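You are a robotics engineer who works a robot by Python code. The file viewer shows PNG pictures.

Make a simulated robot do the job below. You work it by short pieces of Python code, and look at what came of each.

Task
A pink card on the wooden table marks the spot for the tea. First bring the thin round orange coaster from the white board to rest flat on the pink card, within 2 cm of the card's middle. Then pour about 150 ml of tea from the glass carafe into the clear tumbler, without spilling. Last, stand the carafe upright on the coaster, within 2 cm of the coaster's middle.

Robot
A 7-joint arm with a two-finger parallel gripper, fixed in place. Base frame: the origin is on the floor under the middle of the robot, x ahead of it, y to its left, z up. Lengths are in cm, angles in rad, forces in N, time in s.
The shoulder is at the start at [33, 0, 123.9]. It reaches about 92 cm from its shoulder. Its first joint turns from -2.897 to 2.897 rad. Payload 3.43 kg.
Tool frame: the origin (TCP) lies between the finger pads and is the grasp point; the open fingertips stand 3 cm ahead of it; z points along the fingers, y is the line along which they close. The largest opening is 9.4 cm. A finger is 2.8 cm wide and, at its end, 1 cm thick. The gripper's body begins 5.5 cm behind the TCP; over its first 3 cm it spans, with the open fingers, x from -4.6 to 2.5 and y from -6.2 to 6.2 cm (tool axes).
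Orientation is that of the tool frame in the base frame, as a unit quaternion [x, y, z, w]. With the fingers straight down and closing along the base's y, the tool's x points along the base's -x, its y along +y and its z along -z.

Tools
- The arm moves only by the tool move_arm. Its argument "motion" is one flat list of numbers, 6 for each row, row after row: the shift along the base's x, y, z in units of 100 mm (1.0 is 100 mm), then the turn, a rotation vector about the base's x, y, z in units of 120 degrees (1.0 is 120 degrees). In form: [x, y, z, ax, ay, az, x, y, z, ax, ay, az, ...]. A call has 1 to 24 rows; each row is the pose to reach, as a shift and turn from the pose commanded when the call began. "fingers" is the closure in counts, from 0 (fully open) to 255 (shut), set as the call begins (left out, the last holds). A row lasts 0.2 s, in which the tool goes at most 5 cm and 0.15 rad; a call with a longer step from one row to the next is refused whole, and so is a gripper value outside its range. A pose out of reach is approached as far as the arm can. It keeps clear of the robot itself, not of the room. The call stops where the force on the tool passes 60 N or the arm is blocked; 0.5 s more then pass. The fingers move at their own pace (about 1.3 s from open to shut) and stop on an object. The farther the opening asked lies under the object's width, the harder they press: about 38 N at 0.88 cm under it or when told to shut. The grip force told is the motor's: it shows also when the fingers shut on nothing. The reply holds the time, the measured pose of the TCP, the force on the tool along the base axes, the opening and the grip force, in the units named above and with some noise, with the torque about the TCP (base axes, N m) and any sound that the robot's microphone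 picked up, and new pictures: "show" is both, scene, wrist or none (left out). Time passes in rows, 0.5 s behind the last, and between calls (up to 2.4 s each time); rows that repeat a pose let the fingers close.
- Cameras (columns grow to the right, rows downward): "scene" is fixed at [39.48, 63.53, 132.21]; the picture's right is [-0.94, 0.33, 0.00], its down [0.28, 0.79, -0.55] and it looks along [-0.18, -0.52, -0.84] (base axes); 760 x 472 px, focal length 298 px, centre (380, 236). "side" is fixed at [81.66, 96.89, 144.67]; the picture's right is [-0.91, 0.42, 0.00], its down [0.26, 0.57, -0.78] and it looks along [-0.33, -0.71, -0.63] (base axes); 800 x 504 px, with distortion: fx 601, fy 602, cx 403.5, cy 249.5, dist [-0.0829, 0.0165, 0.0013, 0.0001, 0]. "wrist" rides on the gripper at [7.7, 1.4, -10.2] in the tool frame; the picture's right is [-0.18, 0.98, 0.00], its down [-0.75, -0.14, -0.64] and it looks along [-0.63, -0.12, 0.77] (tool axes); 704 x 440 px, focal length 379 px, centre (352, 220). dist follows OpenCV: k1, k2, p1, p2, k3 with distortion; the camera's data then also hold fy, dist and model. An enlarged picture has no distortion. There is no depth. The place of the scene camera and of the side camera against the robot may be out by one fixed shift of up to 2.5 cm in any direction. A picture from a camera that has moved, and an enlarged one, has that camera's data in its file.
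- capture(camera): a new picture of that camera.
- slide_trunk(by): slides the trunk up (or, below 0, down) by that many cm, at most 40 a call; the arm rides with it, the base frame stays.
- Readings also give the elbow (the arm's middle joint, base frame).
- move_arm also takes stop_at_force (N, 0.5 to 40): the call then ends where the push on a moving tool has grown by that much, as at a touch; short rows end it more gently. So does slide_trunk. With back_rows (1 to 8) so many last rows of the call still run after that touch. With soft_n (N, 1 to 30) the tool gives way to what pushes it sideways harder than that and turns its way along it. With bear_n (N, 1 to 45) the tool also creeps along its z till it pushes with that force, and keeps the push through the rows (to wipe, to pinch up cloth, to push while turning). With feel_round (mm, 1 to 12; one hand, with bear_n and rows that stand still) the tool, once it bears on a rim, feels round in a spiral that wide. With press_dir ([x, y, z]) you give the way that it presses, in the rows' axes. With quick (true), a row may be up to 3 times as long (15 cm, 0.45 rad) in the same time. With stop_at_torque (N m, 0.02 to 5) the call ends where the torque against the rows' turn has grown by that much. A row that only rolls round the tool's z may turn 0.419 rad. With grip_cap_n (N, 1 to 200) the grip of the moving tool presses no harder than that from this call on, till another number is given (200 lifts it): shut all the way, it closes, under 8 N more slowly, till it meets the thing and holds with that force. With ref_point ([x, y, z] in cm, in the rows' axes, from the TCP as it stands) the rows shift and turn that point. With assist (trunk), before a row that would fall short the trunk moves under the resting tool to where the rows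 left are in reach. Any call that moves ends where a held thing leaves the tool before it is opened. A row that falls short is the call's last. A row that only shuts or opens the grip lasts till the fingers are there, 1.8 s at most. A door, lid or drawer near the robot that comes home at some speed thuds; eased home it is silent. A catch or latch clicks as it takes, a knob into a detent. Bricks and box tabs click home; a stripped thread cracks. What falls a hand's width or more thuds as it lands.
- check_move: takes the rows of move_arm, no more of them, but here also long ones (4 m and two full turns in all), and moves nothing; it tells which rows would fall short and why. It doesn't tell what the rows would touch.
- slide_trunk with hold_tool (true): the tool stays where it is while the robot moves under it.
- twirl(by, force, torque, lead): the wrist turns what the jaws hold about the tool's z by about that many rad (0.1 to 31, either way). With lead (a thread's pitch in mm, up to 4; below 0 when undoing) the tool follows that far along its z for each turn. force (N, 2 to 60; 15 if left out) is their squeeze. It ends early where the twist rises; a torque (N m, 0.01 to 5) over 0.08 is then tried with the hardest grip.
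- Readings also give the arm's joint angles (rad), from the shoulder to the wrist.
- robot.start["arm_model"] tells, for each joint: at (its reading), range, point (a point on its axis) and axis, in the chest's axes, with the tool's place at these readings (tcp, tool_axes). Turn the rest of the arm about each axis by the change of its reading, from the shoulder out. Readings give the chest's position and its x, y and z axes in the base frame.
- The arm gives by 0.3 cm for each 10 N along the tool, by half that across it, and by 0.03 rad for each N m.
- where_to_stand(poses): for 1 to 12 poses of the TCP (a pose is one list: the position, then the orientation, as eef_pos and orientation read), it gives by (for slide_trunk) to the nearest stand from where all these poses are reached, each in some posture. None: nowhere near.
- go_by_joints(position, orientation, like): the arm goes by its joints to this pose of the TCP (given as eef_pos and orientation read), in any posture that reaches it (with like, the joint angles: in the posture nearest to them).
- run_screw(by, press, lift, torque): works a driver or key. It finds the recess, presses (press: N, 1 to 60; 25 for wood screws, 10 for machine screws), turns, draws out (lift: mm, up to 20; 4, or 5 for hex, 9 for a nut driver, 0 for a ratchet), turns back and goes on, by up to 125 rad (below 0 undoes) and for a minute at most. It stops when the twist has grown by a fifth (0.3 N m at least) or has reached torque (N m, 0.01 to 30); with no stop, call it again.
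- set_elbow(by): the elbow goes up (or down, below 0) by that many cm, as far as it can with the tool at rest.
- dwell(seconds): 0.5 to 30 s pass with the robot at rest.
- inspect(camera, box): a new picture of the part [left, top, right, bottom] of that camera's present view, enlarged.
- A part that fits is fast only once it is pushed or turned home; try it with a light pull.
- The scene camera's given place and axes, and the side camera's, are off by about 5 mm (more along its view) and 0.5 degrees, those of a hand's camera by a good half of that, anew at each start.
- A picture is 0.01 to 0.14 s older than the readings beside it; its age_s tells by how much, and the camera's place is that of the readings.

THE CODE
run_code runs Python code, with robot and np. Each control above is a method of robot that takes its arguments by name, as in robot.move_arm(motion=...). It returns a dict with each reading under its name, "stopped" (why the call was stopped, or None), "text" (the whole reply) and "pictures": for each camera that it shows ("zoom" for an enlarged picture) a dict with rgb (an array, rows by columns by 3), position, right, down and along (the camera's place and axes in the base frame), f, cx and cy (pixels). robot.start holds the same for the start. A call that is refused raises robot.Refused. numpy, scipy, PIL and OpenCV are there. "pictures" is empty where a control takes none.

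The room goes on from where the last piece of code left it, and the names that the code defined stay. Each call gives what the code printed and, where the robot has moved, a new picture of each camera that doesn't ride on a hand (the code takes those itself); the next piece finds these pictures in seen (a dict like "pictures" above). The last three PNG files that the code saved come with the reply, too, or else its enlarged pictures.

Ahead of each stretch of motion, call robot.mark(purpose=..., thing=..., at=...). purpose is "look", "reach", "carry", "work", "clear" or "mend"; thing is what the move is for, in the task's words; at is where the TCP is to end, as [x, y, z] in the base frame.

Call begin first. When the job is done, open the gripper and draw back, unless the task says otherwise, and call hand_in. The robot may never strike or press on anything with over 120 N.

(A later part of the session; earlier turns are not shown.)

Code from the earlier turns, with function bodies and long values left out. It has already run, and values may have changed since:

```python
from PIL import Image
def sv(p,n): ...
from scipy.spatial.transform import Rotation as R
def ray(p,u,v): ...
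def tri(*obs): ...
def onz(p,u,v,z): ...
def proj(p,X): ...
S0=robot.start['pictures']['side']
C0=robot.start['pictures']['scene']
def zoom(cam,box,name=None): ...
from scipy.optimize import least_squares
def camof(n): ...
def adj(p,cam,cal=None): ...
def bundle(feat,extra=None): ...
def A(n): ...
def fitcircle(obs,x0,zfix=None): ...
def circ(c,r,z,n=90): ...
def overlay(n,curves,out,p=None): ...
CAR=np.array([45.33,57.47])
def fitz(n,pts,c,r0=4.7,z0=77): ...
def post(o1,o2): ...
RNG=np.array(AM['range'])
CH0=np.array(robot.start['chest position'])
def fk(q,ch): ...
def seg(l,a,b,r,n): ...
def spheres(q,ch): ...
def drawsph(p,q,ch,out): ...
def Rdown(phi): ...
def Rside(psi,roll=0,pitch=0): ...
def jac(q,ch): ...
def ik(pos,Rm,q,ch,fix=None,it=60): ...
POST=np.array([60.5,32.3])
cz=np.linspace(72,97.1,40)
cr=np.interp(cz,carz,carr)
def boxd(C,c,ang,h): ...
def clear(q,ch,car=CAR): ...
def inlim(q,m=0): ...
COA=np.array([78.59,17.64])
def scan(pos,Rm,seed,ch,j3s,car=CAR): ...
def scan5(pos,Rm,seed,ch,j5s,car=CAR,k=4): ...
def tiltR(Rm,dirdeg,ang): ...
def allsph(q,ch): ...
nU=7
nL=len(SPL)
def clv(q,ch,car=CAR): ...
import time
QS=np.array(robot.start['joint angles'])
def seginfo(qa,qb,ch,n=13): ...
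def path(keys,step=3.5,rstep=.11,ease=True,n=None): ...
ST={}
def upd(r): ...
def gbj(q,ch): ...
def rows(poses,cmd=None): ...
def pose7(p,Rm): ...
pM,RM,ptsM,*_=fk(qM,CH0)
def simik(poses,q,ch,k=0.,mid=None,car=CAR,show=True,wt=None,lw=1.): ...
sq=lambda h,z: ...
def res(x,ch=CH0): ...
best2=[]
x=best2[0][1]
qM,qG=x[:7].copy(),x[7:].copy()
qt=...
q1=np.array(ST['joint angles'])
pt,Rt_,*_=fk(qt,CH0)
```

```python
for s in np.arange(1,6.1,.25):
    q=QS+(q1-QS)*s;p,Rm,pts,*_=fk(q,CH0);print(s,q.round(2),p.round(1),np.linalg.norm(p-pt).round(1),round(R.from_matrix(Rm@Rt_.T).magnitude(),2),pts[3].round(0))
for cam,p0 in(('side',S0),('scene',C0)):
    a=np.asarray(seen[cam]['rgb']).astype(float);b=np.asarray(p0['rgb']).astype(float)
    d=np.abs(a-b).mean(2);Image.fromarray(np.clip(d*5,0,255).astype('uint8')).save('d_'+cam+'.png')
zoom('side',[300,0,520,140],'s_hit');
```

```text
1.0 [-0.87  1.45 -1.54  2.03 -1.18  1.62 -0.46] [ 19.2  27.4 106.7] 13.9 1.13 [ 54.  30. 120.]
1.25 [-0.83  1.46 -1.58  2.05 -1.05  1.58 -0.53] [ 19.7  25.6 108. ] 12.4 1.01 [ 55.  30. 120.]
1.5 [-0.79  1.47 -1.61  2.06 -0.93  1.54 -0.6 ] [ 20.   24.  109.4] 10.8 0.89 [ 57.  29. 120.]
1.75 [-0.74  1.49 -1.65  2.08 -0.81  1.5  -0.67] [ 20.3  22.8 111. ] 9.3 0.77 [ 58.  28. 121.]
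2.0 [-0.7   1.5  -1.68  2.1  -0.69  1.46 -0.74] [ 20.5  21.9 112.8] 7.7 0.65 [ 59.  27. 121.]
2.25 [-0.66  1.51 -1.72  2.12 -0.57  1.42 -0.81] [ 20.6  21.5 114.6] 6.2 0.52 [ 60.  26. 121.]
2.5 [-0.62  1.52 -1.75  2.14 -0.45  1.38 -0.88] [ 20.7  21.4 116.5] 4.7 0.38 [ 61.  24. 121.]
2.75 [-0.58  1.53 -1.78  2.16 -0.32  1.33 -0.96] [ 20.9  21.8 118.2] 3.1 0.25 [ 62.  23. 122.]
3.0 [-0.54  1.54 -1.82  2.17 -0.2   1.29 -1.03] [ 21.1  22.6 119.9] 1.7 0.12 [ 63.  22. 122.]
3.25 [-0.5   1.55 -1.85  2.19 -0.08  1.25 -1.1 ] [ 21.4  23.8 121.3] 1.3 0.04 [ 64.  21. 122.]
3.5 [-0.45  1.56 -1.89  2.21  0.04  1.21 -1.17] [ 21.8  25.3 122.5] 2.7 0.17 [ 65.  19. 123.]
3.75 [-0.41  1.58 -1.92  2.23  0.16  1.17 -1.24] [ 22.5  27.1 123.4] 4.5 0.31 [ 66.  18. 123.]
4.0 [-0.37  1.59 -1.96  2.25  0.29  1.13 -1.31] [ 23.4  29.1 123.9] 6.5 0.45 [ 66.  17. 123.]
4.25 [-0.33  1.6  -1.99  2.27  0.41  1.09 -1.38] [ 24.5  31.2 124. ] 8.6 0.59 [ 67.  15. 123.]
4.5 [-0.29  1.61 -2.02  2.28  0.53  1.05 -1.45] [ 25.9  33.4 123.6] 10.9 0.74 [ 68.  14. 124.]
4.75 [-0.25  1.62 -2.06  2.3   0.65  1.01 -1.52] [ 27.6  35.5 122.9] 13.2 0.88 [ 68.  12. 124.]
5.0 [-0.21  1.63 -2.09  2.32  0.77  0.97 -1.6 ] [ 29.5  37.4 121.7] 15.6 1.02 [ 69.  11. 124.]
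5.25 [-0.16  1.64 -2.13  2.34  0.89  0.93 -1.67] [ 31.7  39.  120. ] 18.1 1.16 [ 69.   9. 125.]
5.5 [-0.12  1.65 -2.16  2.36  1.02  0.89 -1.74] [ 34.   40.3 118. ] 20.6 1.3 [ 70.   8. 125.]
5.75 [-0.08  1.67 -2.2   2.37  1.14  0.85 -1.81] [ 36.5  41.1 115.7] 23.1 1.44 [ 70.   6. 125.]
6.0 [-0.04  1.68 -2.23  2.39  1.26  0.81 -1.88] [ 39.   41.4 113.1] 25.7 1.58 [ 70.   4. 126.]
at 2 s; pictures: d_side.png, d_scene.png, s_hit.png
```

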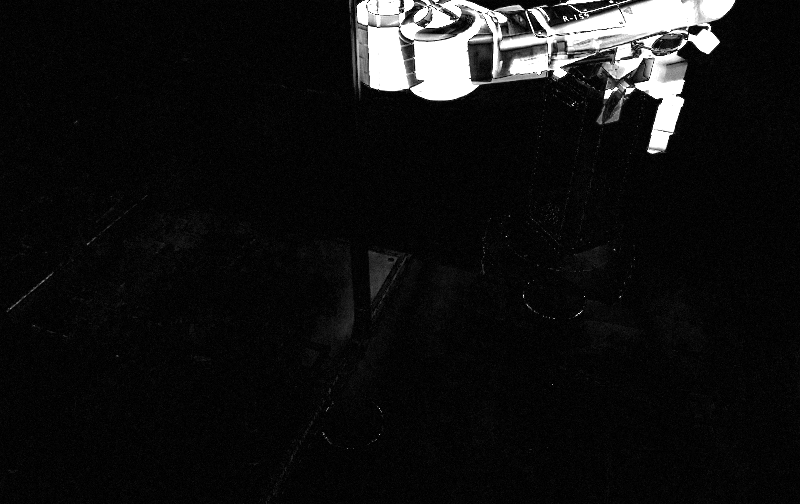

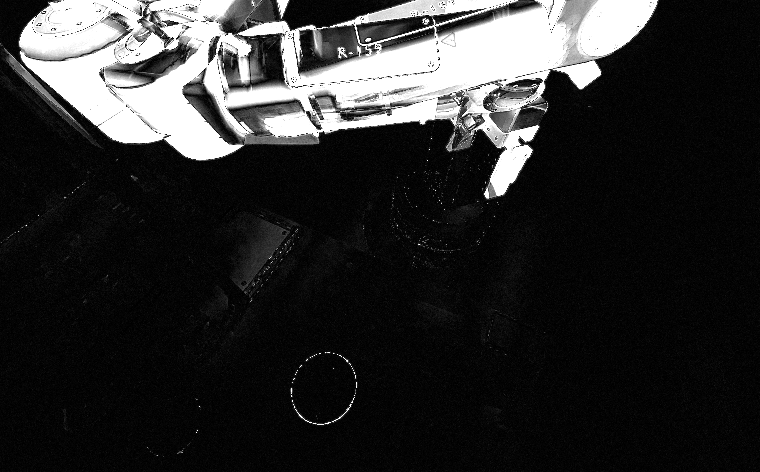

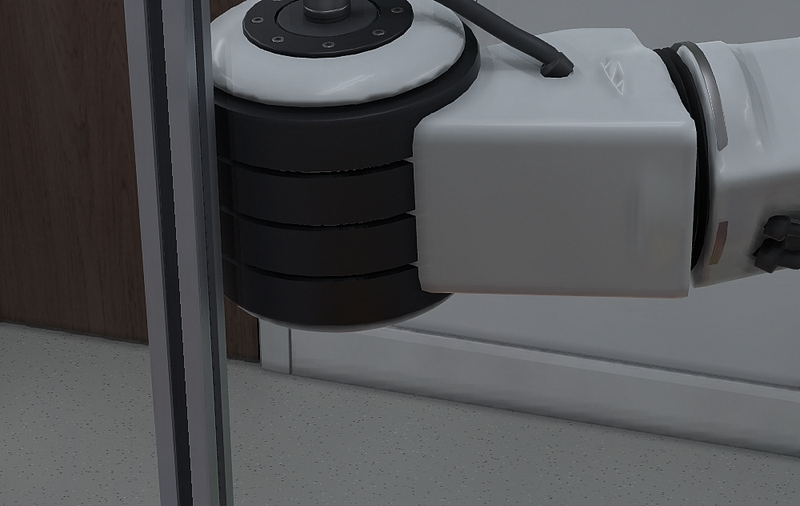

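```python
pS,RS,*_=fk(QS,CH0)
def line(pa,Ra,pb,Rb,n):
    rv=R.from_matrix(Rb@Ra.T).as_rotvec();return [(pa+(pb-pa)*t,R.from_rotvec(rv*t).as_matrix()@Ra) for t in np.arange(1,n+1)/n]
for kw in (dict(),dict(k=.05),dict(k=.2),dict(k=.1,mid=QS)):
    q,o=simik(line(pS,RS,pt,Rt_,14),QS,CH0,show=False,**kw);print('to t',kw,q.round(2))
    q,o=simik(line(pS,RS,pM,RM,24),QS,CH0,show=False,**kw);print('  to M',q.round(2),o[-1,10].round(1))
print('direct',ik(pt,Rt_,QS,CH0))
def nullfam(q,ch,step=.04,m=0.):
    p0,R0,*_=fk(q,ch);out={}
    for sg in(1,-1):
        qq=np.array(q,float);prev=None;L=[]
        for i in range(400):
            _,_,J=jac(qq,ch);n=np.linalg.svd(J)[2][-1]
            n=n*(sg*np.sign(n[2]+1e-9) if prev is None else np.sign(n@prev));prev=n
            qq=ik(p0,R0,qq+n*step,ch)
            if qq is None or not inlim(qq,m): break
            L.append(qq.copy())
        out[sg]=L
    return np.array(out[-1][::-1]+[np.array(q,float)]+out[1])
F=nullfam(qt,CH0,.15);half=(RNG[:,1]-RNG[:,0])/2;mid=RNG.mean(1)
for q in F:
    u=(q-mid)/half;J=jac(q,CH0)[2];print(q.round(2),fk(q,CH0)[2][3].round(0),(u**2).sum().round(2),(u**4).sum().round(2),((q-mid)**2).sum().round(2),((q-QS)**2).sum().round(2),(np.sqrt(np.linalg.det(J@J.T))*100).round(2))
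```

```text
to t {} [-0.71  0.75 -1.17  2.06 -0.69  1.58 -0.24]
  to M [ 0.93  0.58 -2.57  2.23  0.14  2.01 -0.85] 2.5
to t {'k': 0.05} [-0.65  0.83 -1.28  2.07 -0.64  1.53 -0.33]
  to M [ 0.93  0.58 -2.57  2.23  0.14  2.01 -0.85] 2.5
to t {'k': 0.2} [-0.64  0.84 -1.29  2.07 -0.63  1.52 -0.34]
  to M [ 0.93  0.58 -2.57  2.23  0.14  2.01 -0.85] 2.5
to t {'k': 0.1, 'mid': array([-1.035,  1.407, -1.408,  1.955, -1.663,  1.78 , -0.175])} [-0.72  0.74 -1.15  2.06 -0.7   1.59 -0.23]
  to M [ 0.93  0.58 -2.57  2.23  0.14  2.01 -0.85] 2.5
direct [-0.70244241  0.76612365 -1.18358975  2.05887716 -0.68264677  1.57568351 -0.25671091]
[-0.68  2.12 -2.28  2.26  0.32  1.36 -1.75] [ 57.  23. 141.] 3.17 2.17 14.2 8.06 5.7
[-0.64  2.04 -2.22  2.25  0.26  1.33 -1.67] [ 59.  23. 139.] 2.97 1.9 13.19 7.45 5.84
[-0.6   1.97 -2.15  2.24  0.21  1.3  -1.58] [ 60.  22. 136.] 2.77 1.65 12.24 6.84 6.0
[-0.57  1.89 -2.09  2.22  0.15  1.28 -1.49] [ 61.  22. 134.] 2.59 1.44 11.36 6.26 6.17
[-0.55  1.81 -2.04  2.21  0.09  1.26 -1.4 ] [ 62.  22. 131.] 2.42 1.26 10.55 5.7 6.34
[-0.53  1.73 -1.98  2.2   0.03  1.26 -1.31] [ 63.  22. 128.] 2.26 1.1 9.8 5.16 6.49
[-0.52  1.65 -1.93  2.19 -0.04  1.25 -1.22] [ 64.  21. 126.] 2.12 0.97 9.12 4.66 6.6
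[-0.51  1.57 -1.88  2.17 -0.1   1.25 -1.12] [ 64.  21. 123.] 1.98 0.85 8.51 4.18 6.69
[-0.5   1.49 -1.82  2.16 -0.17  1.26 -1.03] [ 64.  21. 120.] 1.86 0.76 7.96 3.74 6.73
[-0.5   1.41 -1.77  2.15 -0.23  1.28 -0.94] [ 63.  21. 117.] 1.76 0.69 7.47 3.34 6.72
[-0.5   1.33 -1.71  2.13 -0.29  1.3  -0.85] [ 63.  20. 114.] 1.66 0.63 7.04 2.97 6.68
[-0.51  1.25 -1.65  2.12 -0.36  1.32 -0.76] [ 62.  20. 112.] 1.58 0.58 6.66 2.65 6.59
[-0.52  1.17 -1.59  2.11 -0.42  1.35 -0.67] [ 61.  20. 109.] 1.51 0.55 6.35 2.37 6.47
[-0.54  1.09 -1.53  2.1  -0.47  1.39 -0.59] [ 59.  20. 107.] 1.45 0.53 6.09 2.13 6.32
[-0.56  1.01 -1.46  2.09 -0.53  1.42 -0.51] [ 58.  20. 105.] 1.41 0.52 5.88 1.93 6.16
[-0.59  0.93 -1.39  2.08 -0.58  1.47 -0.43] [ 56.  20. 102.] 1.37 0.52 5.73 1.78 6.0
[-0.63  0.86 -1.31  2.07 -0.62  1.51 -0.35] [ 54.  20. 101.] 1.35 0.53 5.62 1.67 5.86
[-0.68  0.79 -1.22  2.06 -0.66  1.56 -0.29] [52. 20. 99.] 1.34 0.55 5.56 1.61 5.76
[-0.73  0.73 -1.13  2.06 -0.7   1.6  -0.22] [50. 20. 97.] 1.34 0.58 5.55 1.59 5.71
[-0.8   0.68 -1.04  2.05 -0.74  1.65 -0.16] [48. 20. 96.] 1.34 0.61 5.58 1.61 5.71
[-0.86  0.63 -0.94  2.05 -0.77  1.69 -0.11] [46. 20. 95.] 1.36 0.65 5.65 1.67 5.76
[-0.94  0.59 -0.84  2.04 -0.79  1.73 -0.06] [44. 20. 95.] 1.38 0.7 5.76 1.78 5.85
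[-1.02  0.56 -0.73  2.04 -0.81  1.77 -0.02] [43. 20. 94.] 1.41 0.75 5.91 1.93 5.94
[-1.1   0.53 -0.62  2.03 -0.83  1.81  0.02] [41. 20. 94.] 1.44 0.8 6.1 2.11 6.04
[-1.19  0.51 -0.52  2.03 -0.85  1.84  0.06] [39. 20. 93.] 1.48 0.86 6.33 2.34 6.12
[-1.28  0.5  -0.41  2.03 -0.87  1.88  0.1 ] [38. 20. 93.] 1.52 0.92 6.61 2.6 6.16
[-1.36  0.49 -0.3   2.03 -0.88  1.91  0.13] [36. 20. 93.] 1.57 0.99 6.92 2.9 6.17
[-1.45  0.49 -0.19  2.03 -0.9   1.94  0.16] [35. 20. 93.] 1.63 1.06 7.28 3.24 6.13
[-1.55  0.49 -0.08  2.02 -0.91  1.98  0.2 ] [33. 21. 93.] 1.69 1.14 7.68 3.62 6.05
at 2 s; pictures: none, as the robot has not moved
```

```python
def worst(pos,Rm,seed,ch,car=CAR,verbose=False):
    q=ik(np.array(pos,float),Rm,seed,ch)
    if q is None: return None
    if not inlim(q):
        q,o=simik([(np.array(pos,float),Rm)]*3,np.clip(q,RNG[:,0]+.01,RNG[:,1]-.01),ch,show=False)
        if o[-1,10]>.05: return None
    F=nullfam(q,ch,.12);c=np.array([clv(x,ch,car)[0] for x in F])
    if verbose:
        for x,y in zip(F[::2],c[::2]): print(x.round(2),fk(x,ch)[2][3].round(0),y.round(1))
    return q,len(F),c.min(0).round(1)
for dz in (7,12,15,17.5):
    ch=CH0+[0,0,dz];print('== trunk',dz);q=np.array([-1.1,.6,1.5,1.4,2.5,1.5,-.6])
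    for pos,phi in (([*COA,77.7],20),([*COA,83],20),([72,16.5,84],15),([65,16,84],8),([58,17,84],-5),([52,20.5,84],-15),([47,27,84],-28),([45,35,84],-35),([48,42,84],-38)):
        o=worst(pos,Rdown(phi),q,ch)
        print(pos,None if o is None else (o[0].round(2),o[1],o[2]))
        if o: q=o[0]
print(worst([*COA,77.7],Rdown(20),[-1.1,.6,1.5,1.2,2.5,1.3,-.6],CH0+[0,0,17.5],verbose=True))
```

```text
== trunk 7
[np.float64(78.59), np.float64(17.64), 77.7] (array([-1.19,  0.61,  1.49,  1.53,  2.53,  1.59, -0.63]), 25, array([-1.8, 23.8, 21.7, 10.8, -0.6, 17.2, 26.4]))
[np.float64(78.59), np.float64(17.64), 83] (array([-1.21,  0.64,  1.45,  1.67,  2.5 ,  1.72, -0.67]), 27, array([-2.9, 23.2, 21.8, 10.8,  4.7, 17.2, 25.8]))
[72, 16.5, 84] (array([-1.49,  0.53,  1.62,  1.91,  2.59,  1.84, -0.56]), 25, array([-2.7, 21.7, 19.6, 12.4,  5.7, 15.9, 24.3]))
[65, 16, 84] (array([-1.88,  0.46,  1.92,  2.1 ,  2.69,  1.9 , -0.37]), 21, array([ 0.8, 21.9, 19.4, 15.8,  5.7, 14.4, 23.3]))
[58, 17, 84] (array([-2.21,  0.58,  2.22,  2.26,  2.67,  1.85, -0.15]), 20, array([ 7.2, 22.8, 20.3, 19.1,  5.7,  9.6, 21.9]))
[52, 20.5, 84] (array([-2.35,  0.78,  2.3 ,  2.33,  2.58,  1.72,  0.05]), 18, array([ 6.7, 24.9, 14.6, 20.5,  5.7,  4.6, 21.2]))
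[47, 27, 84] (array([-2.41,  0.97,  2.25,  2.29,  2.44,  1.55,  0.38]), 18, array([ 7.7, 19.7,  7.8, 21. ,  5.7,  2.5, 22. ]))
[45, 35, 84] (array([-2.36,  1.06,  2.11,  2.12,  2.29,  1.44,  0.65]), 22, array([ 5.6, 11.9,  3.4, 21.1,  5.7,  5. , 23.1]))
[48, 42, 84] (array([-2.18,  1.08,  1.96,  1.89,  2.17,  1.4 ,  0.8 ]), 26, array([ 3.3,  6.3,  2.4, 16.7,  5.7,  9.9, 24.6]))
== trunk 12
[np.float64(78.59), np.float64(17.64), 77.7] (array([-1.14,  0.6 ,  1.5 ,  1.37,  2.54,  1.45, -0.61]), 24, array([-0.3, 27.1, 26.2, 10.8, -0.6, 17.3, 27. ]))
[np.float64(78.59), np.float64(17.64), 83] (array([-1.19,  0.61,  1.48,  1.54,  2.53,  1.59, -0.63]), 25, array([-1.9, 26.1, 25.9, 10.8,  4.7, 17.2, 26.3]))
[72, 16.5, 84] (array([-1.51,  0.49,  1.67,  1.79,  2.65,  1.72, -0.51]), 23, array([-2.4, 24.4, 23.7, 12.4,  5.7, 15.8, 25.1]))
[65, 16, 84] (array([-1.95,  0.42,  2.01,  1.97,  2.75,  1.77, -0.32]), 20, array([ 1.5, 24. , 22.6, 15.8,  5.7, 14.2, 24.1]))
[58, 17, 84] (array([-2.24,  0.58,  2.3 ,  2.13,  2.71,  1.7 , -0.12]), 17, array([ 7.2, 24.3, 20.3, 19.1,  5.7,  8.6, 23.2]))
[52, 20.5, 84] (array([-2.35,  0.78,  2.38,  2.2 ,  2.63,  1.58,  0.06]), 16, array([ 6.7, 26.2, 14.6, 20.5,  5.7,  3.9, 22.7]))
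[47, 27, 84] (array([-2.37,  0.96,  2.34,  2.16,  2.5 ,  1.41,  0.37]), 16, array([ 7.7, 19.7,  7.8, 21. ,  5.7,  2.1, 23.3]))
[45, 35, 84] (array([-2.31,  1.06,  2.21,  2.  ,  2.33,  1.3 ,  0.64]), 20, array([ 5.6, 11.9,  3.4, 21.1,  5.7,  4.8, 24.3]))
[48, 42, 84] (array([-2.14,  1.08,  2.06,  1.78,  2.19,  1.26,  0.79]), 24, array([ 3.3,  6.3,  2.4, 16.7,  5.7, 10.2, 25.5]))
== trunk 15
[np.float64(78.59), np.float64(17.64), 77.7] (array([-1.1 ,  0.59,  1.5 ,  1.26,  2.54,  1.35, -0.59]), 23, array([ 0.9, 29.2, 28.6, 10.8, -0.6, 17.4, 27.4]))
[np.float64(78.59), np.float64(17.64), 83] (array([-1.17,  0.6 ,  1.49,  1.45,  2.54,  1.51, -0.62]), 24, array([-1.1, 28.1, 28.6, 10.8,  4.7, 17.2, 26.7]))
[72, 16.5, 84] (array([-1.5 ,  0.47,  1.68,  1.7 ,  2.68,  1.64, -0.49]), 21, array([-2. , 26. , 25.8, 12.4,  5.7, 15.7, 25.5]))
[65, 16, 84] (array([-1.97,  0.4 ,  2.04,  1.89,  2.78,  1.69, -0.29]), 18, array([ 2.5, 25.2, 24.4, 15.8,  5.7, 14.2, 24.5]))
[58, 17, 84] (array([-2.24,  0.57,  2.33,  2.04,  2.74,  1.62, -0.11]), 16, array([ 7.2, 25.3, 20.3, 19.1,  5.7,  8.4, 23.7]))
[52, 20.5, 84] (array([-2.34,  0.77,  2.41,  2.11,  2.66,  1.49,  0.07]), 14, array([ 6.7, 26.4, 14.6, 20.5,  5.7,  3.8, 23.4]))
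[47, 27, 84] (array([-2.35,  0.95,  2.38,  2.07,  2.52,  1.33,  0.37]), 15, array([ 7.7, 19.7,  7.8, 21. ,  5.7,  2.1, 23.8]))
[45, 35, 84] (array([-2.28,  1.05,  2.26,  1.92,  2.35,  1.22,  0.63]), 18, array([ 5.6, 11.9,  3.4, 21.1,  5.7,  5. , 24.7]))
[48, 42, 84] (array([-2.1 ,  1.06,  2.11,  1.7 ,  2.19,  1.17,  0.79]), 23, array([ 3.3,  6.3,  2.4, 16.7,  5.7, 10.5, 25.9]))
== trunk 17.5
[np.float64(78.59), np.float64(17.64), 77.7] (array([-1.04,  0.59,  1.49,  1.16,  2.52,  1.27, -0.58]), 23, array([ 2.1, 30.9, 30.4, 10.8, -0.6, 17.6, 27.7]))
[np.float64(78.59), np.float64(17.64), 83] (array([-1.14,  0.59,  1.5 ,  1.37,  2.55,  1.44, -0.6 ]), 24, array([-0.2, 29.8, 30.7, 10.8,  4.7, 17.3, 27. ]))
[72, 16.5, 84] (array([-1.49,  0.45,  1.68,  1.63,  2.69,  1.57, -0.47]), 20, array([-1.4, 27.3, 27.5, 12.4,  5.7, 15.8, 25.8]))
[65, 16, 84] (array([-1.98,  0.39,  2.06,  1.81,  2.8 ,  1.62, -0.27]), 18, array([ 2.4, 26.2, 25. , 15.8,  5.7, 14.2, 24.8]))
[58, 17, 84] (array([-2.24,  0.56,  2.35,  1.97,  2.75,  1.55, -0.1 ]), 14, array([ 7.2, 26.1, 20.3, 19.1,  5.7,  8.5, 24.1]))
[52, 20.5, 84] (array([-2.32,  0.76,  2.44,  2.03,  2.68,  1.43,  0.07]), 13, array([ 6.7, 26.4, 14.6, 20.5,  5.7,  3.9, 23.8]))
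[47, 27, 84] (array([-2.32,  0.94,  2.4 ,  2.  ,  2.54,  1.27,  0.37]), 14, array([ 7.7, 19.7,  7.8, 21. ,  5.7,  2.4, 24.2]))
[45, 35, 84] (array([-2.25,  1.03,  2.3 ,  1.85,  2.36,  1.15,  0.62]), 18, array([ 5.6, 11.9,  3.4, 21.1,  5.7,  5.3, 25. ]))
[48, 42, 84] (array([-2.07,  1.05,  2.15,  1.62,  2.19,  1.11,  0.8 ]), 22, array([ 3.3,  6.3,  2.4, 16.7,  5.7, 10.9, 26.2]))
[-0.73  0.39  0.78  1.08  2.86  1.37 -0.31] [ 47.   9. 108.] [15.4 38.4 32.4 10.8 -0.6 17.7 27.7]
[-0.83  0.42  0.97  1.1   2.79  1.36 -0.37] [ 47.  11. 109.] [14.2 37.1 31.7 10.8 -0.6 17.6 27.7]
[-0.92  0.47  1.16  1.12  2.7   1.34 -0.44] [ 47.  12. 109.] [12.8 35.7 31.  10.8 -0.6 17.6 27.8]
[-1.    0.53  1.34  1.14  2.61  1.31 -0.51] [ 47.  14. 110.] [11.2 34.3 30.6 10.8 -0.6 17.7 27.8]
[-1.05  0.6   1.52  1.16  2.51  1.27 -0.59] [ 47.  16. 111.] [ 9.4 33.1 30.5 10.8 -0.6 17.8 27.9]
[-1.07  0.69  1.68  1.18  2.4   1.21 -0.67] [ 48.  19. 113.] [ 7.5 32.  30.8 10.8 -0.6 18.  27.9]
[-1.07  0.78  1.83  1.2   2.29  1.13 -0.76] [ 49.  20. 114.] [ 5.7 31.1 31.6 10.8 -0.6 18.4 28. ]
[-1.04  0.88  1.97  1.22  2.18  1.04 -0.84] [ 50.  22. 117.] [ 4.  30.9 33.  10.8 -0.6 18.8 28. ]
[-1.    0.97  2.11  1.23  2.07  0.94 -0.92] [ 52.  23. 119.] [ 2.8 31.4 34.3 10.8 -0.6 19.3 28.1]
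[-0.94  1.06  2.24  1.24  1.96  0.83 -0.99] [ 54.  24. 121.] [ 2.2 32.5 34.3 10.8 -0.6 19.9 28.1]
[-0.87  1.15  2.38  1.25  1.86  0.72 -1.04] [ 56.  23. 124.] [ 2.2 34.3 34.3 10.8 -0.6 20.4 28.1]
[-0.79  1.22  2.51  1.26  1.75  0.6  -1.09] [ 58.  22. 126.] [ 2.6 36.2 34.3 10.8 -0.6 21.  28.1]
(array([-1.04784832,  0.60166384,  1.51574614,  1.16014302,  2.50707171,  1.26566812, -0.5876833 ]), 23, array([ 2.1, 30.9, 30.5, 10.8, -0.6, 17.6, 27.7]))
at 2 s; pictures: none, as the robot has not moved
```

```python
def cur():
    return [np.array(ST['eef_pos']),R.from_quat(ST['orientation']).as_matrix()]
CMD=cur();ch=np.array(ST['chest position']);q1=np.array(ST['joint angles'])
def wrist(p,Rm): return p-20.5*Rm[:,2]
def wpath(keys,**kw):
    ps=path([(wrist(np.array(p,float),Rm),Rm) for p,Rm in keys],**kw);return [(w+20.5*Rm[:,2],Rm) for w,Rm in ps]
def worstpath(ps,q,ch,car=CAR,every=1):
    q,o=simik(ps,q,ch,show=False,car=car)
    for row in o[::every]:
        F=nullfam(row[3:10],ch,.15);c=np.array([clv(x,ch,car)[0] for x in F]);e=np.array([fk(x,ch)[2][3][2] for x in F])
        print(row[:3].round(0),row[3:10].round(2),row[10].round(1),'nom',row[11].round(1),'worst',c.min(0).round(1),'elbz',e.min().round(0),e.max().round(0))
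    return q
qa=np.array([-1.6,.4,-.55,2.0,-.75,1.55,-.3]);pa,Ra,ptsa,*_=fk(qa,ch);print(pa,Ra.round(2),wrist(pa,Ra),wrist(*CMD))
ps=wpath([CMD,(pa,Ra)],step=3,rstep=.125);print(len(ps))
q=worstpath(ps,q1,ch)
print(robot.check_move(motion=rows(ps))['text'])
```

```text
[ 10.12062166  20.07049192 122.73324012] [[-0.23 -0.88 -0.41]
 [ 0.5   0.25 -0.83]
 [ 0.83 -0.4   0.39]] [ 18.48006114  37.02441425 114.80012664] [ 21.76560564  36.61283398 124.63298765]
16
[ 19.  27. 107.] [-0.87  1.44 -1.54  2.03 -1.16  1.61 -0.46] 0.0 nom -0.5 worst [-0.9 17.4 24.  25.1 25.8 15.7 16.1] elbz 108.0 142.0
[ 18.  26. 107.] [-0.88  1.41 -1.54  2.03 -1.14  1.59 -0.46] 0.0 nom -0.3 worst [-0.9 17.1 23.1 25.1 24.8 14.5 16.2] elbz 107.0 141.0
[ 16.  25. 107.] [-0.89  1.36 -1.54  2.03 -1.09  1.57 -0.47] 0.0 nom 0.1 worst [-0.8 16.5 19.5 24.9 21.4 12.8 15.6] elbz 104.0 141.0
[ 15.  24. 108.] [-0.9   1.3  -1.53  2.04 -1.04  1.54 -0.48] 0.0 nom 0.6 worst [-0.6 16.6 18.1 24.8 20.  11.  15.8] elbz 102.0 141.0
[ 14.  23. 109.] [-0.91  1.24 -1.52  2.04 -0.99  1.51 -0.5 ] 0.0 nom 1.2 worst [-0.5 16.6 15.4 24.7 17.2  9.5 15.5] elbz 99.0 141.0
[ 13.  22. 110.] [-0.92  1.19 -1.51  2.04 -0.94  1.48 -0.51] 0.0 nom 1.9 worst [-0.4 16.6 13.8 24.5 15.1  8.2 15.2] elbz 97.0 141.0
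[ 12.  21. 111.] [-0.93  1.13 -1.5   2.04 -0.89  1.46 -0.53] 0.0 nom 2.7 worst [-0.2 16.7 13.5 24.4 13.6  7.2 15. ] elbz 95.0 142.0
[ 11.  20. 113.] [-0.94  1.07 -1.49  2.04 -0.83  1.43 -0.55] 0.0 nom 3.5 worst [-0.1 16.8 13.4 24.3 12.5  6.5 14.9] elbz 94.0 142.0
[ 10.  19. 114.] [-0.95  1.02 -1.48  2.04 -0.78  1.41 -0.57] 0.0 nom 4.5 worst [ 0.1 16.8 13.4 24.2 11.8  6.  14.9] elbz 93.0 141.0
[ 10.  19. 116.] [-0.96  0.96 -1.46  2.04 -0.73  1.39 -0.59] 0.0 nom 5.5 worst [ 0.2 16.9 13.4 24.1 11.3  5.8 14.8] elbz 92.0 141.0
[  9.  19. 117.] [-0.97  0.91 -1.45  2.05 -0.67  1.36 -0.61] 0.0 nom 6.6 worst [ 0.4 17.1 13.4 24.1 11.   5.8 14.8] elbz 92.0 142.0
[  9.  19. 119.] [-0.99  0.85 -1.43  2.05 -0.61  1.34 -0.63] 0.0 nom 7.8 worst [ 0.6 17.2 13.4 24.  10.7  6.1 14.5] elbz 91.0 141.0
[ 10.  19. 120.] [-1.    0.8  -1.4   2.05 -0.55  1.33 -0.66] 0.0 nom 9.0 worst [ 0.8 17.4 13.3 23.9 10.4  2.7 14.5] elbz 91.0 141.0
[ 10.  20. 122.] [-1.02  0.75 -1.38  2.05 -0.5   1.31 -0.68] 0.0 nom 10.1 worst [ 0.9 17.6 13.2 23.9 10.2  0.6 14.9] elbz 91.0 142.0
[ 10.  20. 122.] [-1.03  0.72 -1.37  2.05 -0.46  1.3  -0.69] 0.0 nom 10.9 worst [ 1.1 17.6 13.2 23.8 10.  -1.3 14.9] elbz 91.0 141.0
[ 10.  20. 123.] [-1.03  0.71 -1.36  2.05 -0.45  1.3  -0.7 ] 0.0 nom 11.2 worst [ 1.1 17.7 13.1 23.8 10.  -1.5 15. ] elbz 91.0 141.0
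every row is in reach
at 2 s; pictures: scene, side
```

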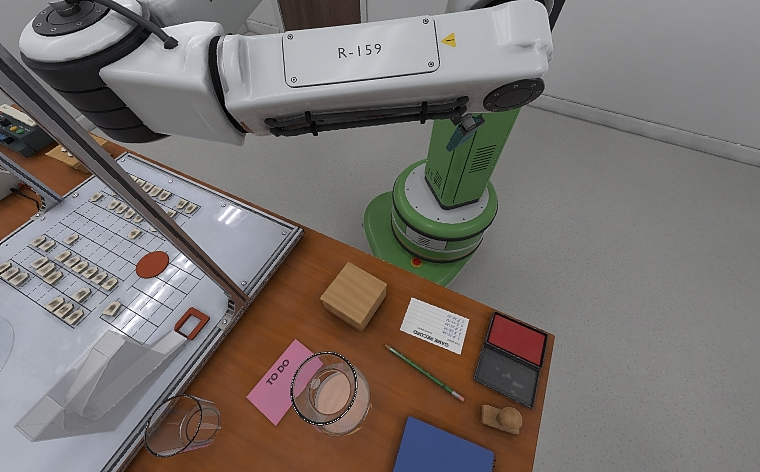

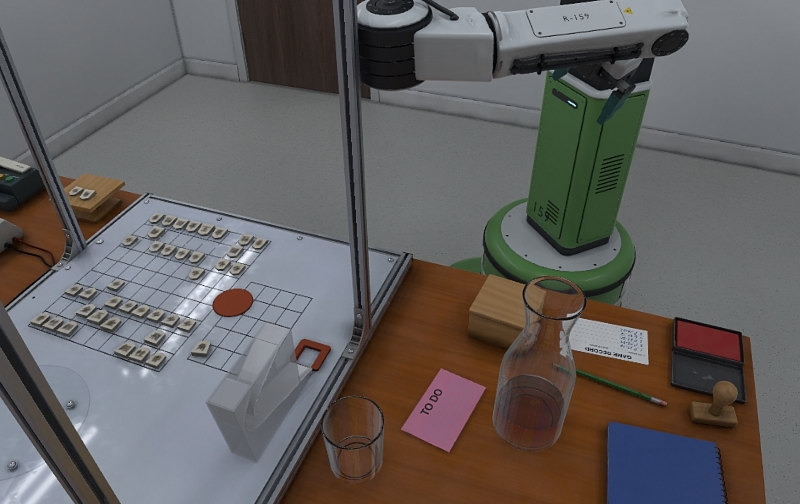

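```python
qa=np.array([-1.65,.62,-.75,1.72,-.85,1.5,-.35]);pa,Ra,ptsa,*_=fk(qa,ch);print(pa,Ra.round(2),wrist(pa,Ra),wrist(*CMD))
w0=wrist(*CMD)
Rh=R.from_rotvec(R.from_matrix(Ra@CMD[1].T).as_rotvec()*.3).as_matrix()@CMD[1]
wa=np.array([14,42,108.]);wh=np.array([16,39.5,120.5])
ps=wpath([CMD,(wh+20.5*Rh[:,2],Rh),(wa+20.5*Ra[:,2],Ra)],step=3,rstep=.125);print(len(ps))
q=worstpath(ps,q1,ch)
print(robot.check_move(motion=rows(ps))['text'])
```

```text
[ -1.25748734  22.62305243 120.19014145] [[-0.44 -0.77 -0.46]
 [ 0.45  0.26 -0.86]
 [ 0.78 -0.59  0.23]] [  8.23413222  40.17323702 115.48374377] [ 21.76560564  36.61283398 124.63298765]
14
[ 18.  27. 107.] [-0.88  1.44 -1.55  2.02 -1.16  1.61 -0.46] 0.0 nom -0.1 worst [-0.6 17.3 23.9 25.3 25.8 15.5 16.3] elbz 108.0 142.0
[ 16.  27. 107.] [-0.92  1.41 -1.55  2.   -1.14  1.59 -0.46] 0.0 nom 0.9 worst [ 0.2 16.7 22.8 25.7 24.9 14.1 17. ] elbz 107.0 142.0
[ 14.  26. 107.] [-0.97  1.35 -1.54  1.95 -1.09  1.55 -0.46] 0.0 nom 2.6 worst [ 1.7 16.1 19.2 26.3 21.7 12.1 17.4] elbz 104.0 142.0
[ 11.  26. 107.] [-1.02  1.3  -1.54  1.91 -1.04  1.52 -0.48] 0.0 nom 4.4 worst [ 3.3 15.9 16.2 26.9 18.9 10.2 17.6] elbz 101.0 141.0
[  9.  25. 108.] [-1.06  1.24 -1.53  1.87 -0.99  1.49 -0.5 ] 0.0 nom 6.0 worst [ 4.7 15.7 15.3 27.5 17.9  8.8 18.4] elbz 100.0 141.0
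[  7.  25. 108.] [-1.09  1.18 -1.52  1.84 -0.94  1.47 -0.53] 0.0 nom 7.3 worst [ 5.6 15.5 14.3 27.7 15.9  7.8 18.5] elbz 98.0 142.0
[  5.  24. 109.] [-1.11  1.12 -1.5   1.81 -0.89  1.45 -0.56] 0.0 nom 8.3 worst [ 6.3 15.4 14.1 27.8 14.3  7.2 18.5] elbz 96.0 142.0
[  4.  24. 109.] [-1.12  1.06 -1.49  1.79 -0.84  1.44 -0.59] 0.0 nom 9.1 worst [ 6.7 15.3 13.9 27.7 13.2  6.9 18.5] elbz 94.0 140.0
[  4.  24. 110.] [-1.13  1.   -1.48  1.77 -0.79  1.43 -0.62] 0.0 nom 9.8 worst [ 6.9 15.1 13.7 27.5 12.3  6.9 18.6] elbz 93.0 138.0
[  4.  24. 111.] [-1.13  0.93 -1.47  1.76 -0.73  1.43 -0.66] 0.0 nom 10.4 worst [ 6.9 15.1 13.4 27.2 11.7  7.1 18.6] elbz 92.0 137.0
[  4.  24. 112.] [-1.13  0.87 -1.46  1.75 -0.67  1.44 -0.69] 0.0 nom 11.0 worst [ 6.8 15.  12.9 26.8 11.1  7.6 18.7] elbz 92.0 135.0
[  4.  24. 112.] [-1.13  0.82 -1.45  1.74 -0.62  1.45 -0.71] 0.0 nom 11.6 worst [ 6.7 15.  12.5 26.5 10.7  8.3 18.4] elbz 91.0 133.0
[  4.  24. 113.] [-1.13  0.79 -1.44  1.74 -0.59  1.45 -0.73] 0.0 nom 12.0 worst [ 6.6 15.  12.2 26.3 10.4  8.4 18.6] elbz 91.0 133.0
[  5.  24. 113.] [-1.13  0.77 -1.44  1.73 -0.57  1.46 -0.73] 0.0 nom 12.2 worst [ 6.6 15.  12.1 26.2 10.3  7.2 18.4] elbz 91.0 132.0
every row is in reach
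at 2 s; pictures: scene, side
```

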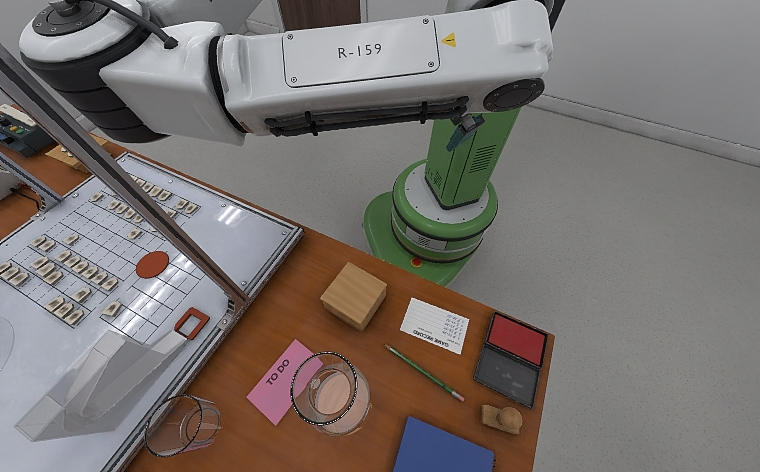

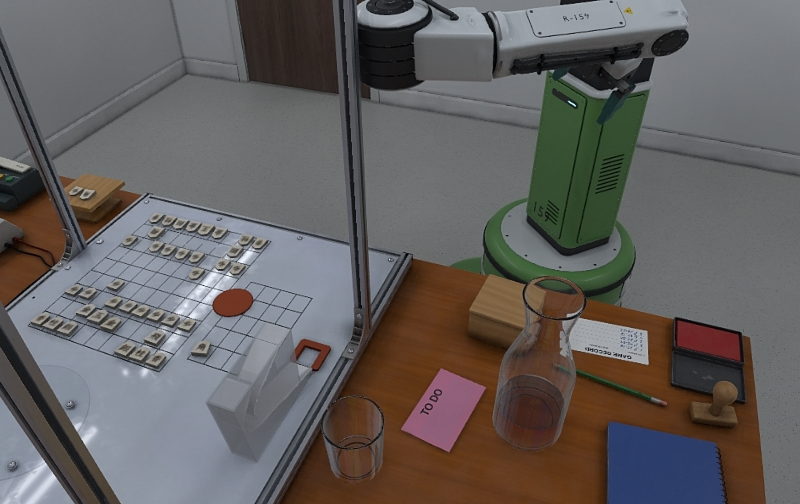

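```python
def mv(ps,**kw):
    global CMD
    for a,b in zip([CMD]+list(ps[:-1]),ps):
        assert np.linalg.norm(np.array(a[0])-b[0])<4.98 and R.from_matrix(b[1]@a[1].T).magnitude()<.149,('step',np.linalg.norm(np.array(a[0])-b[0]),R.from_matrix(b[1]@a[1].T).magnitude())
    r=upd(robot.move_arm(motion=rows(ps),**kw))
    CMD=cur() if r['stopped'] else [np.array(ps[-1][0],float),ps[-1][1]]
    extra=[l for l in r['text'].split('\n') if l.split(':')[0] not in('time_s','eef_pos','orientation','contact_force','wrist_torque','opening','finger_force','joint angles','elbow','trunk travel left (down, up)','chest position','chest axes','stops so far')]
    if extra: print('  ',extra)
    return r
robot.mark(purpose='mend',thing='elbow off the post',at=ps[-1][0].round(1).tolist())
r=mv(ps)
print(q.round(2))
```

```text
t 4.9 stop None pos [4.52, 24.58, 112.7] quat [-0.131, 0.607, -0.595, -0.51] F [-0.2, 0.2, -0.1] T [0.0, -0.03, -0.01] open 9.4 0.1 
  q [-1.124, 0.773, -1.433, 1.731, -0.572, 1.457, -0.728] elb [41.3, 25.44, 97.51] chest 123.71 clear [12.1 19.  13.4 27.7 15.5  9.3 23.4]
   ["joints allow a turn about the tool's z of: [2.793, -2.618]", 'the forearm leant on something, up to 9 N']
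[-1.13  0.77 -1.44  1.73 -0.57  1.46 -0.73]
at 5 s; pictures: scene, side
```

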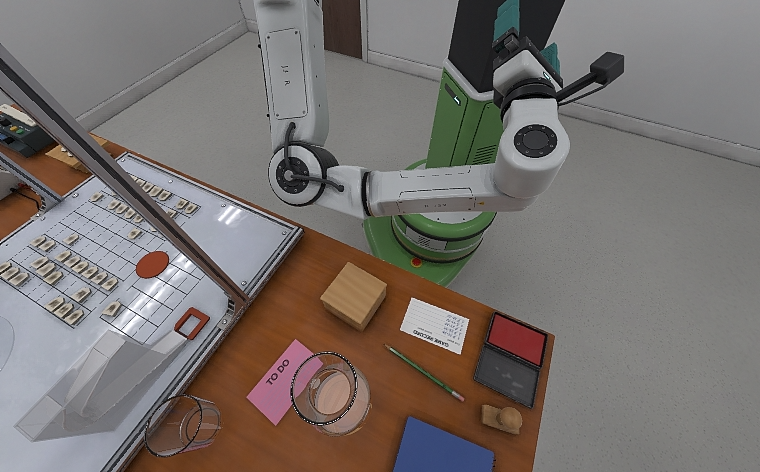

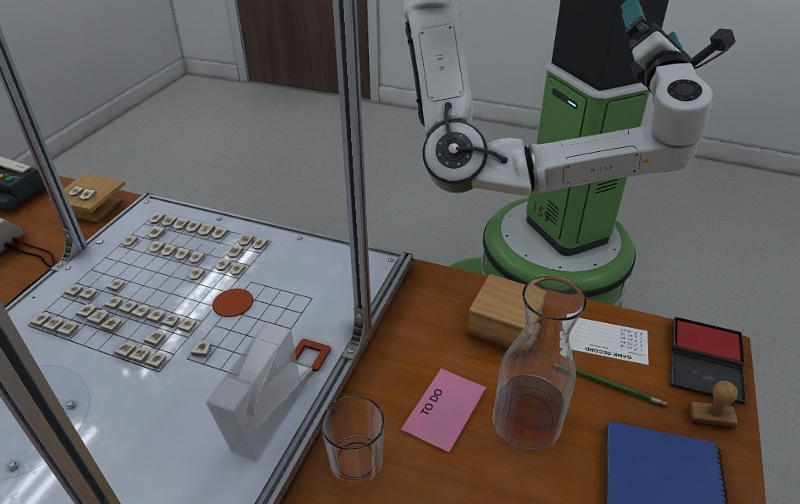

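```python
from scipy.sparse import lil_matrix
def clv(q,ch,car=CAR):
    C,r,p,Rt,pts=allsph(q,ch)
    post=(np.linalg.norm(C[:,:2]-POST,axis=1)-r-1.5).min()
    rr=np.linalg.norm(C[:,:2]-car,axis=1) if car is not None else np.full(len(C),99.)
    c=(np.hypot(np.maximum(rr[:,None]-cr,0),C[:,2:3]-cz).min(1)-r).min()
    b=(boxd(C,np.array([38.05,39.7,75]),39,np.array([4.9,4.9,3.1]))-r).min()
    g=(boxd(C,np.array([80,44,81]),45,np.array([10,3,6.6]))-r).min()
    t=(C[:,2]-r-74.7).min()
    col=(np.linalg.norm(C[:,:2]-[-6,0],axis=1)-r-13).min()
    D=C[nL-3:];rd=r[nL-3:]
    sh=(np.linalg.norm(np.c_[D[:,:2]-ch[:2],np.minimum(D[:,2]-ch[2],0)],axis=1)-rd-9).min()
    ua=(np.linalg.norm(D[:,None]-C[None,:nU],axis=2)-rd[:,None]-r[None,:nU]).min()
    return np.array([post,c,b,g,t,col,min(sh,ua)]),p,Rt
def optpath(qs,ch,pg,Rg,init,need,marg=.25,car=CAR,nfev=40,wl=.25,wr=4,extra=None,wn=40):
    N=len(init)
    def knot(qp,q,qpp):
        c,p,Rt=clv(q,ch,car);c2,_,_=clv((q+qp)/2,ch,car)
        p0,R0,*_=fk(qp,ch);_,_,J=jac((q+qp)/2,ch);n=np.linalg.svd(J)[2][-1]
        r=[np.maximum(need-c,0)*3,np.maximum(need-c2,0)*3,(p-p0)*wl,R.from_matrix(Rt@R0.T).as_rotvec()*wr,(q-qp)*1.,n*(n@(q-qp))*wn,np.maximum(RNG[:,0]+marg-q,0)*100,np.maximum(q-RNG[:,1]+marg,0)*100]
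        pp=fk(qpp,ch)[0] if qpp is not None else None
        r+=[(q-2*qp+qpp)*3 if qpp is not None else np.zeros(7),(p-2*p0+pp)*.3 if qpp is not None else np.zeros(3)]
        if extra: r.append(extra(p,Rt))
        return np.concatenate(r)
    def res(x):
        Q=[None,qs]+list(x.reshape(N,7));r=[knot(Q[i+1],Q[i+2],Q[i]) for i in range(N)]
        p,Rt,*_=fk(Q[-1],ch);return np.concatenate(r+[(p-pg)*10,R.from_matrix(Rt@Rg.T).as_rotvec()*200])
    m=len(knot(qs,qs,qs));S=lil_matrix((m*N+6,7*N))
    for i in range(N): S[i*m:(i+1)*m,max(0,i-2)*7:(i+1)*7]=1
    S[-6:,-7:]=1
    from scipy.optimize._numdiff import approx_derivative,group_columns
    G=group_columns(S)
    s=least_squares(res,np.ravel(init),jac=lambda x:approx_derivative(res,x,method='2-point',abs_step=1e-5,sparsity=(S.tocsr(),G)).toarray(),max_nfev=nfev)
    return s.cost,np.r_[[qs],s.x.reshape(N,7)]
q2=np.array(ST['joint angles']);ch0=np.array(ST['chest position']);chU=ch0+[0,0,10]
qh=q2.copy()
for dz in np.linspace(0,10,11): qh,_=simik([CMD],qh,ch0+[0,0,dz],show=False)
print(qh.round(2),clv(qh,chU)[0].round(1))
PG=np.array([78.2,17.5,84.]);RG=Rdown(20)
qe=ik(PG,RG,[-1.2,.6,1.47,1.6,2.53,1.65,-.65],chU);print(qe.round(2))
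t0=time.time()
qm=np.array([-1.0,-.2,-.05,2.0,.4,1.7,-.3])
init=np.r_[np.linspace(qh,qm,7)[1:],np.linspace(qm,qe,9)[1:]]
c,Q=optpath(qh,chU,PG,RG,init,np.array([7,7,6,6,5.5,8,7]));print(c,time.time()-t0)
for q in Q: 
    cc,p,Rt=clv(q,chU);print(q.round(2),p.round(0),Rt[:,2].round(2),cc.round(1))
```

```text
[-1.08  0.67 -1.54  1.55 -0.67  1.6  -0.91] [13.7 22.1 18.6 32.3 21.4 10.1 23. ]
[-1.21  0.62  1.46  1.64  2.53  1.69 -0.65]
54.90392343966524 36.68723750114441
[-1.08  0.67 -1.54  1.55 -0.67  1.6  -0.91] [  5.  24. 113.] [-0.46 -0.86  0.23] [13.7 22.1 18.6 32.3 21.4 10.1 23. ]
[-1.12  0.4  -1.4   1.54 -0.43  1.73 -1.27] [  7.  25. 116.] [-0.28 -0.7   0.66] [20.3 29.  17.3 36.2 16.4 11.8 20.2]
[-1.09  0.13 -1.3   1.66 -0.23  1.76 -1.52] [ 12.  24. 118.] [-0.01 -0.46  0.89] [27.9 32.4 22.2 42.8 14.2 13.5 17.3]
[-0.99 -0.2  -1.15  1.83 -0.18  1.76 -1.47] [ 19.  22. 118.] [ 0.18 -0.3   0.94] [34.  30.5 24.4 50.7 14.7  8.2 14.1]
[-1.01 -0.45 -0.82  1.98 -0.16  1.76 -1.21] [ 27.  18. 117.] [ 0.21 -0.24  0.95] [26.3 29.4 21.4 43.5 16.2  7.9 11.1]
[-1.07 -0.64 -0.51  2.09  0.01  1.75 -0.93] [ 35.  13. 114.] [ 0.28 -0.14  0.95] [21.6 32.3 20.3 38.3 15.3  9.9 10.9]
[-1.13 -0.69 -0.18  2.07  0.2   1.75 -0.64] [ 44.   8. 111.] [ 0.29 -0.09  0.95] [18.5 36.4 21.8 33.8 11.9 13.9 14.2]
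[-1.18 -0.6   0.13  1.94  0.38  1.75 -0.37] [ 53.   4. 107.] [ 0.28 -0.12  0.95] [17.2 38.4 21.4 28.9  8.6 15.5 19.6]
[-1.19 -0.38  0.37  1.73  0.55  1.76 -0.18] [ 62.   2. 104.] [ 0.28 -0.27  0.92] [15.7 36.6 22.8 24.3  6.  16.9 22. ]
[-1.12 -0.07  0.54  1.51  0.73  1.76 -0.1 ] [ 70.   1. 101.] [ 0.27 -0.57  0.77] [ 8.9 34.3 24.2 17.3  5.5 20.  23.6]
[-1.04  0.22  0.63  1.39  1.    1.75 -0.19] [76.  1. 97.] [ 0.2  -0.88  0.42] [ 7.4 34.1 22.8 10.8  9.  21.1 25. ]
[-1.    0.43  0.76  1.39  1.35  1.74 -0.36] [79.  3. 93.] [ 0.08 -0.99 -0.09] [ 6.9 32.1 24.3  9.4 12.  22.1 26.1]
[-1.    0.54  0.91  1.46  1.72  1.76 -0.51] [80.  7. 90.] [-0.   -0.82 -0.57] [ 7.  30.3 25.5 14.   8.7 22.6 26.8]
[-1.06  0.57  1.09  1.56  2.15  1.76 -0.57] [80. 12. 87.] [-0.01 -0.46 -0.89] [ 7.9 29.7 25.4 14.5  6.6 22.5 26.8]
[-1.16  0.54  1.33  1.62  2.61  1.74 -0.57] [78. 17. 84.] [-0. -0. -1.] [10.1 29.9 24.2 10.9  5.7 22.  26. ]
at 5 s; pictures: none, as the robot has not moved
```

```python
robot.mark(purpose='reach',thing='orange coaster',at=[78.6,17.6,77.7])
r=upd(robot.slide_trunk(by=10,hold_tool=True));print(r['text'])
q2=np.array(ST['joint angles']);chU=np.array(ST['chest position'])
c,Q=optpath(q2,chU,PG,RG,Q[1:],np.array([7,7,6,6,5.5,8,7]),wl=.4,nfev=40,marg=.28);print(c)
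for q in Q: 
    cc,p,Rt=clv(q,chU);print(q.round(2),p.round(0),Rt[:,2].round(2),cc.round(1))
```

```text
t 6.9 stop None pos [4.52, 24.53, 112.53] quat [-0.13, 0.608, -0.594, -0.51] F [0.1, 0.1, -0.5] T [0.02, 0.03, 0.0] open 9.4 0.1 
  q [-1.079, 0.674, -1.545, 1.548, -0.668, 1.597, -0.913] elb [40.97, 22.21, 104.63] chest 133.49 clear [13.4 21.7 18.5 32.  21.3 10.4 23.1]
time_s: 6.9
eef_pos: [4.52, 24.53, 112.53]
orientation: [-0.13, 0.608, -0.594, -0.51]
contact_force: [0.1, 0.1, -0.5]
wrist_torque: [0.02, 0.03, 0.0]
opening: 9.4
finger_force: 0.1
joint angles: [-1.079, 0.674, -1.545, 1.548, -0.668, 1.597, -0.913]
elbow: [40.97, 22.21, 104.63]
trunk travel left (down, up): [-53.2, 7.8]
chest position: [33.13, 0.13, 133.49]
chest axes: [[1.0, 0.0, -0.0001], [0.0, 1.0, -0.0001], [0.0001, 0.0001, 1.0]]
stops so far: 1
94.26571491497425
[-1.08  0.67 -1.54  1.55 -0.67  1.6  -0.91] [  5.  25. 113.] [-0.47 -0.85  0.23] [13.4 21.7 18.5 32.  21.3 10.4 23.1]
[-1.09  0.35 -1.4   1.53 -0.41  1.73 -1.31] [  8.  26. 115.] [-0.28 -0.64  0.71] [21.3 28.5 17.2 36.9 15.3 12.9 20.3]
[-1.03  0.04 -1.3   1.65 -0.22  1.73 -1.55] [ 13.  25. 117.] [-0.01 -0.35  0.94] [30.6 31.3 23.  45.2 13.3 12.1 18. ]
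[-0.95 -0.27 -1.08  1.8  -0.21  1.73 -1.43] [ 20.  23. 117.] [ 0.13 -0.22  0.97] [32.1 28.8 21.9 48.2 14.3  8.1 15.1]
[-1.   -0.49 -0.76  1.94 -0.17  1.73 -1.17] [ 27.  19. 115.] [ 0.17 -0.14  0.98] [25.5 28.6 19.5 41.8 15.6  8.  12.5]
[-1.08 -0.67 -0.47  2.05 -0.03  1.68 -0.89] [ 35.  15. 113.] [0.26 0.   0.97] [22.  32.  20.2 37.9 13.6 10.2 12. ]
[-1.18 -0.74 -0.17  2.06  0.12  1.65 -0.58] [ 42.  10. 110.] [0.26 0.1  0.96] [19.2 35.8 23.  34.3 11.3 15.3 15.4]
[-1.28 -0.69  0.13  1.96  0.26  1.68 -0.3 ] [ 51.   7. 108.] [0.23 0.1  0.97] [17.3 39.3 23.2 30.2  9.  17.9 18.4]
[-1.35 -0.53  0.39  1.79  0.42  1.73 -0.07] [ 59.   4. 106.] [ 0.24 -0.03  0.97] [16.6 39.4 23.7 25.5  6.7 19.1 21.7]
[-1.35 -0.28  0.59  1.63  0.62  1.73  0.06] [ 67.   3. 103.] [ 0.3  -0.32  0.9 ] [12.8 36.  24.4 21.5  5.5 19.7 23.2]
[-1.25  0.04  0.72  1.51  0.87  1.71  0.03] [73.  2. 99.] [ 0.29 -0.73  0.62] [ 7.  33.7 23.9 14.   7.4 20.4 24.7]
[-1.19  0.28  0.84  1.55  1.27  1.7  -0.19] [77.  2. 95.] [ 0.2  -0.98  0.06] [ 7.  33.  22.7  9.6 13.4 21.2 25.9]
[-1.17  0.44  0.98  1.62  1.69  1.71 -0.41] [78.  6. 91.] [ 0.1  -0.86 -0.5 ] [ 7.1 31.  23.  13.1  9.5 21.8 26.6]
[-1.17  0.52  1.15  1.66  2.12  1.73 -0.54] [79. 12. 87.] [ 0.06 -0.5  -0.86] [ 8.3 29.5 23.6 14.6  6.8 22.  26.4]
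[-1.19  0.56  1.38  1.64  2.58  1.73 -0.6 ] [78. 17. 84.] [ 0. -0. -1.] [ 9.5 29.1 23.9 10.9  5.7 22.1 26. ]
at 7 s; pictures: scene, side
```

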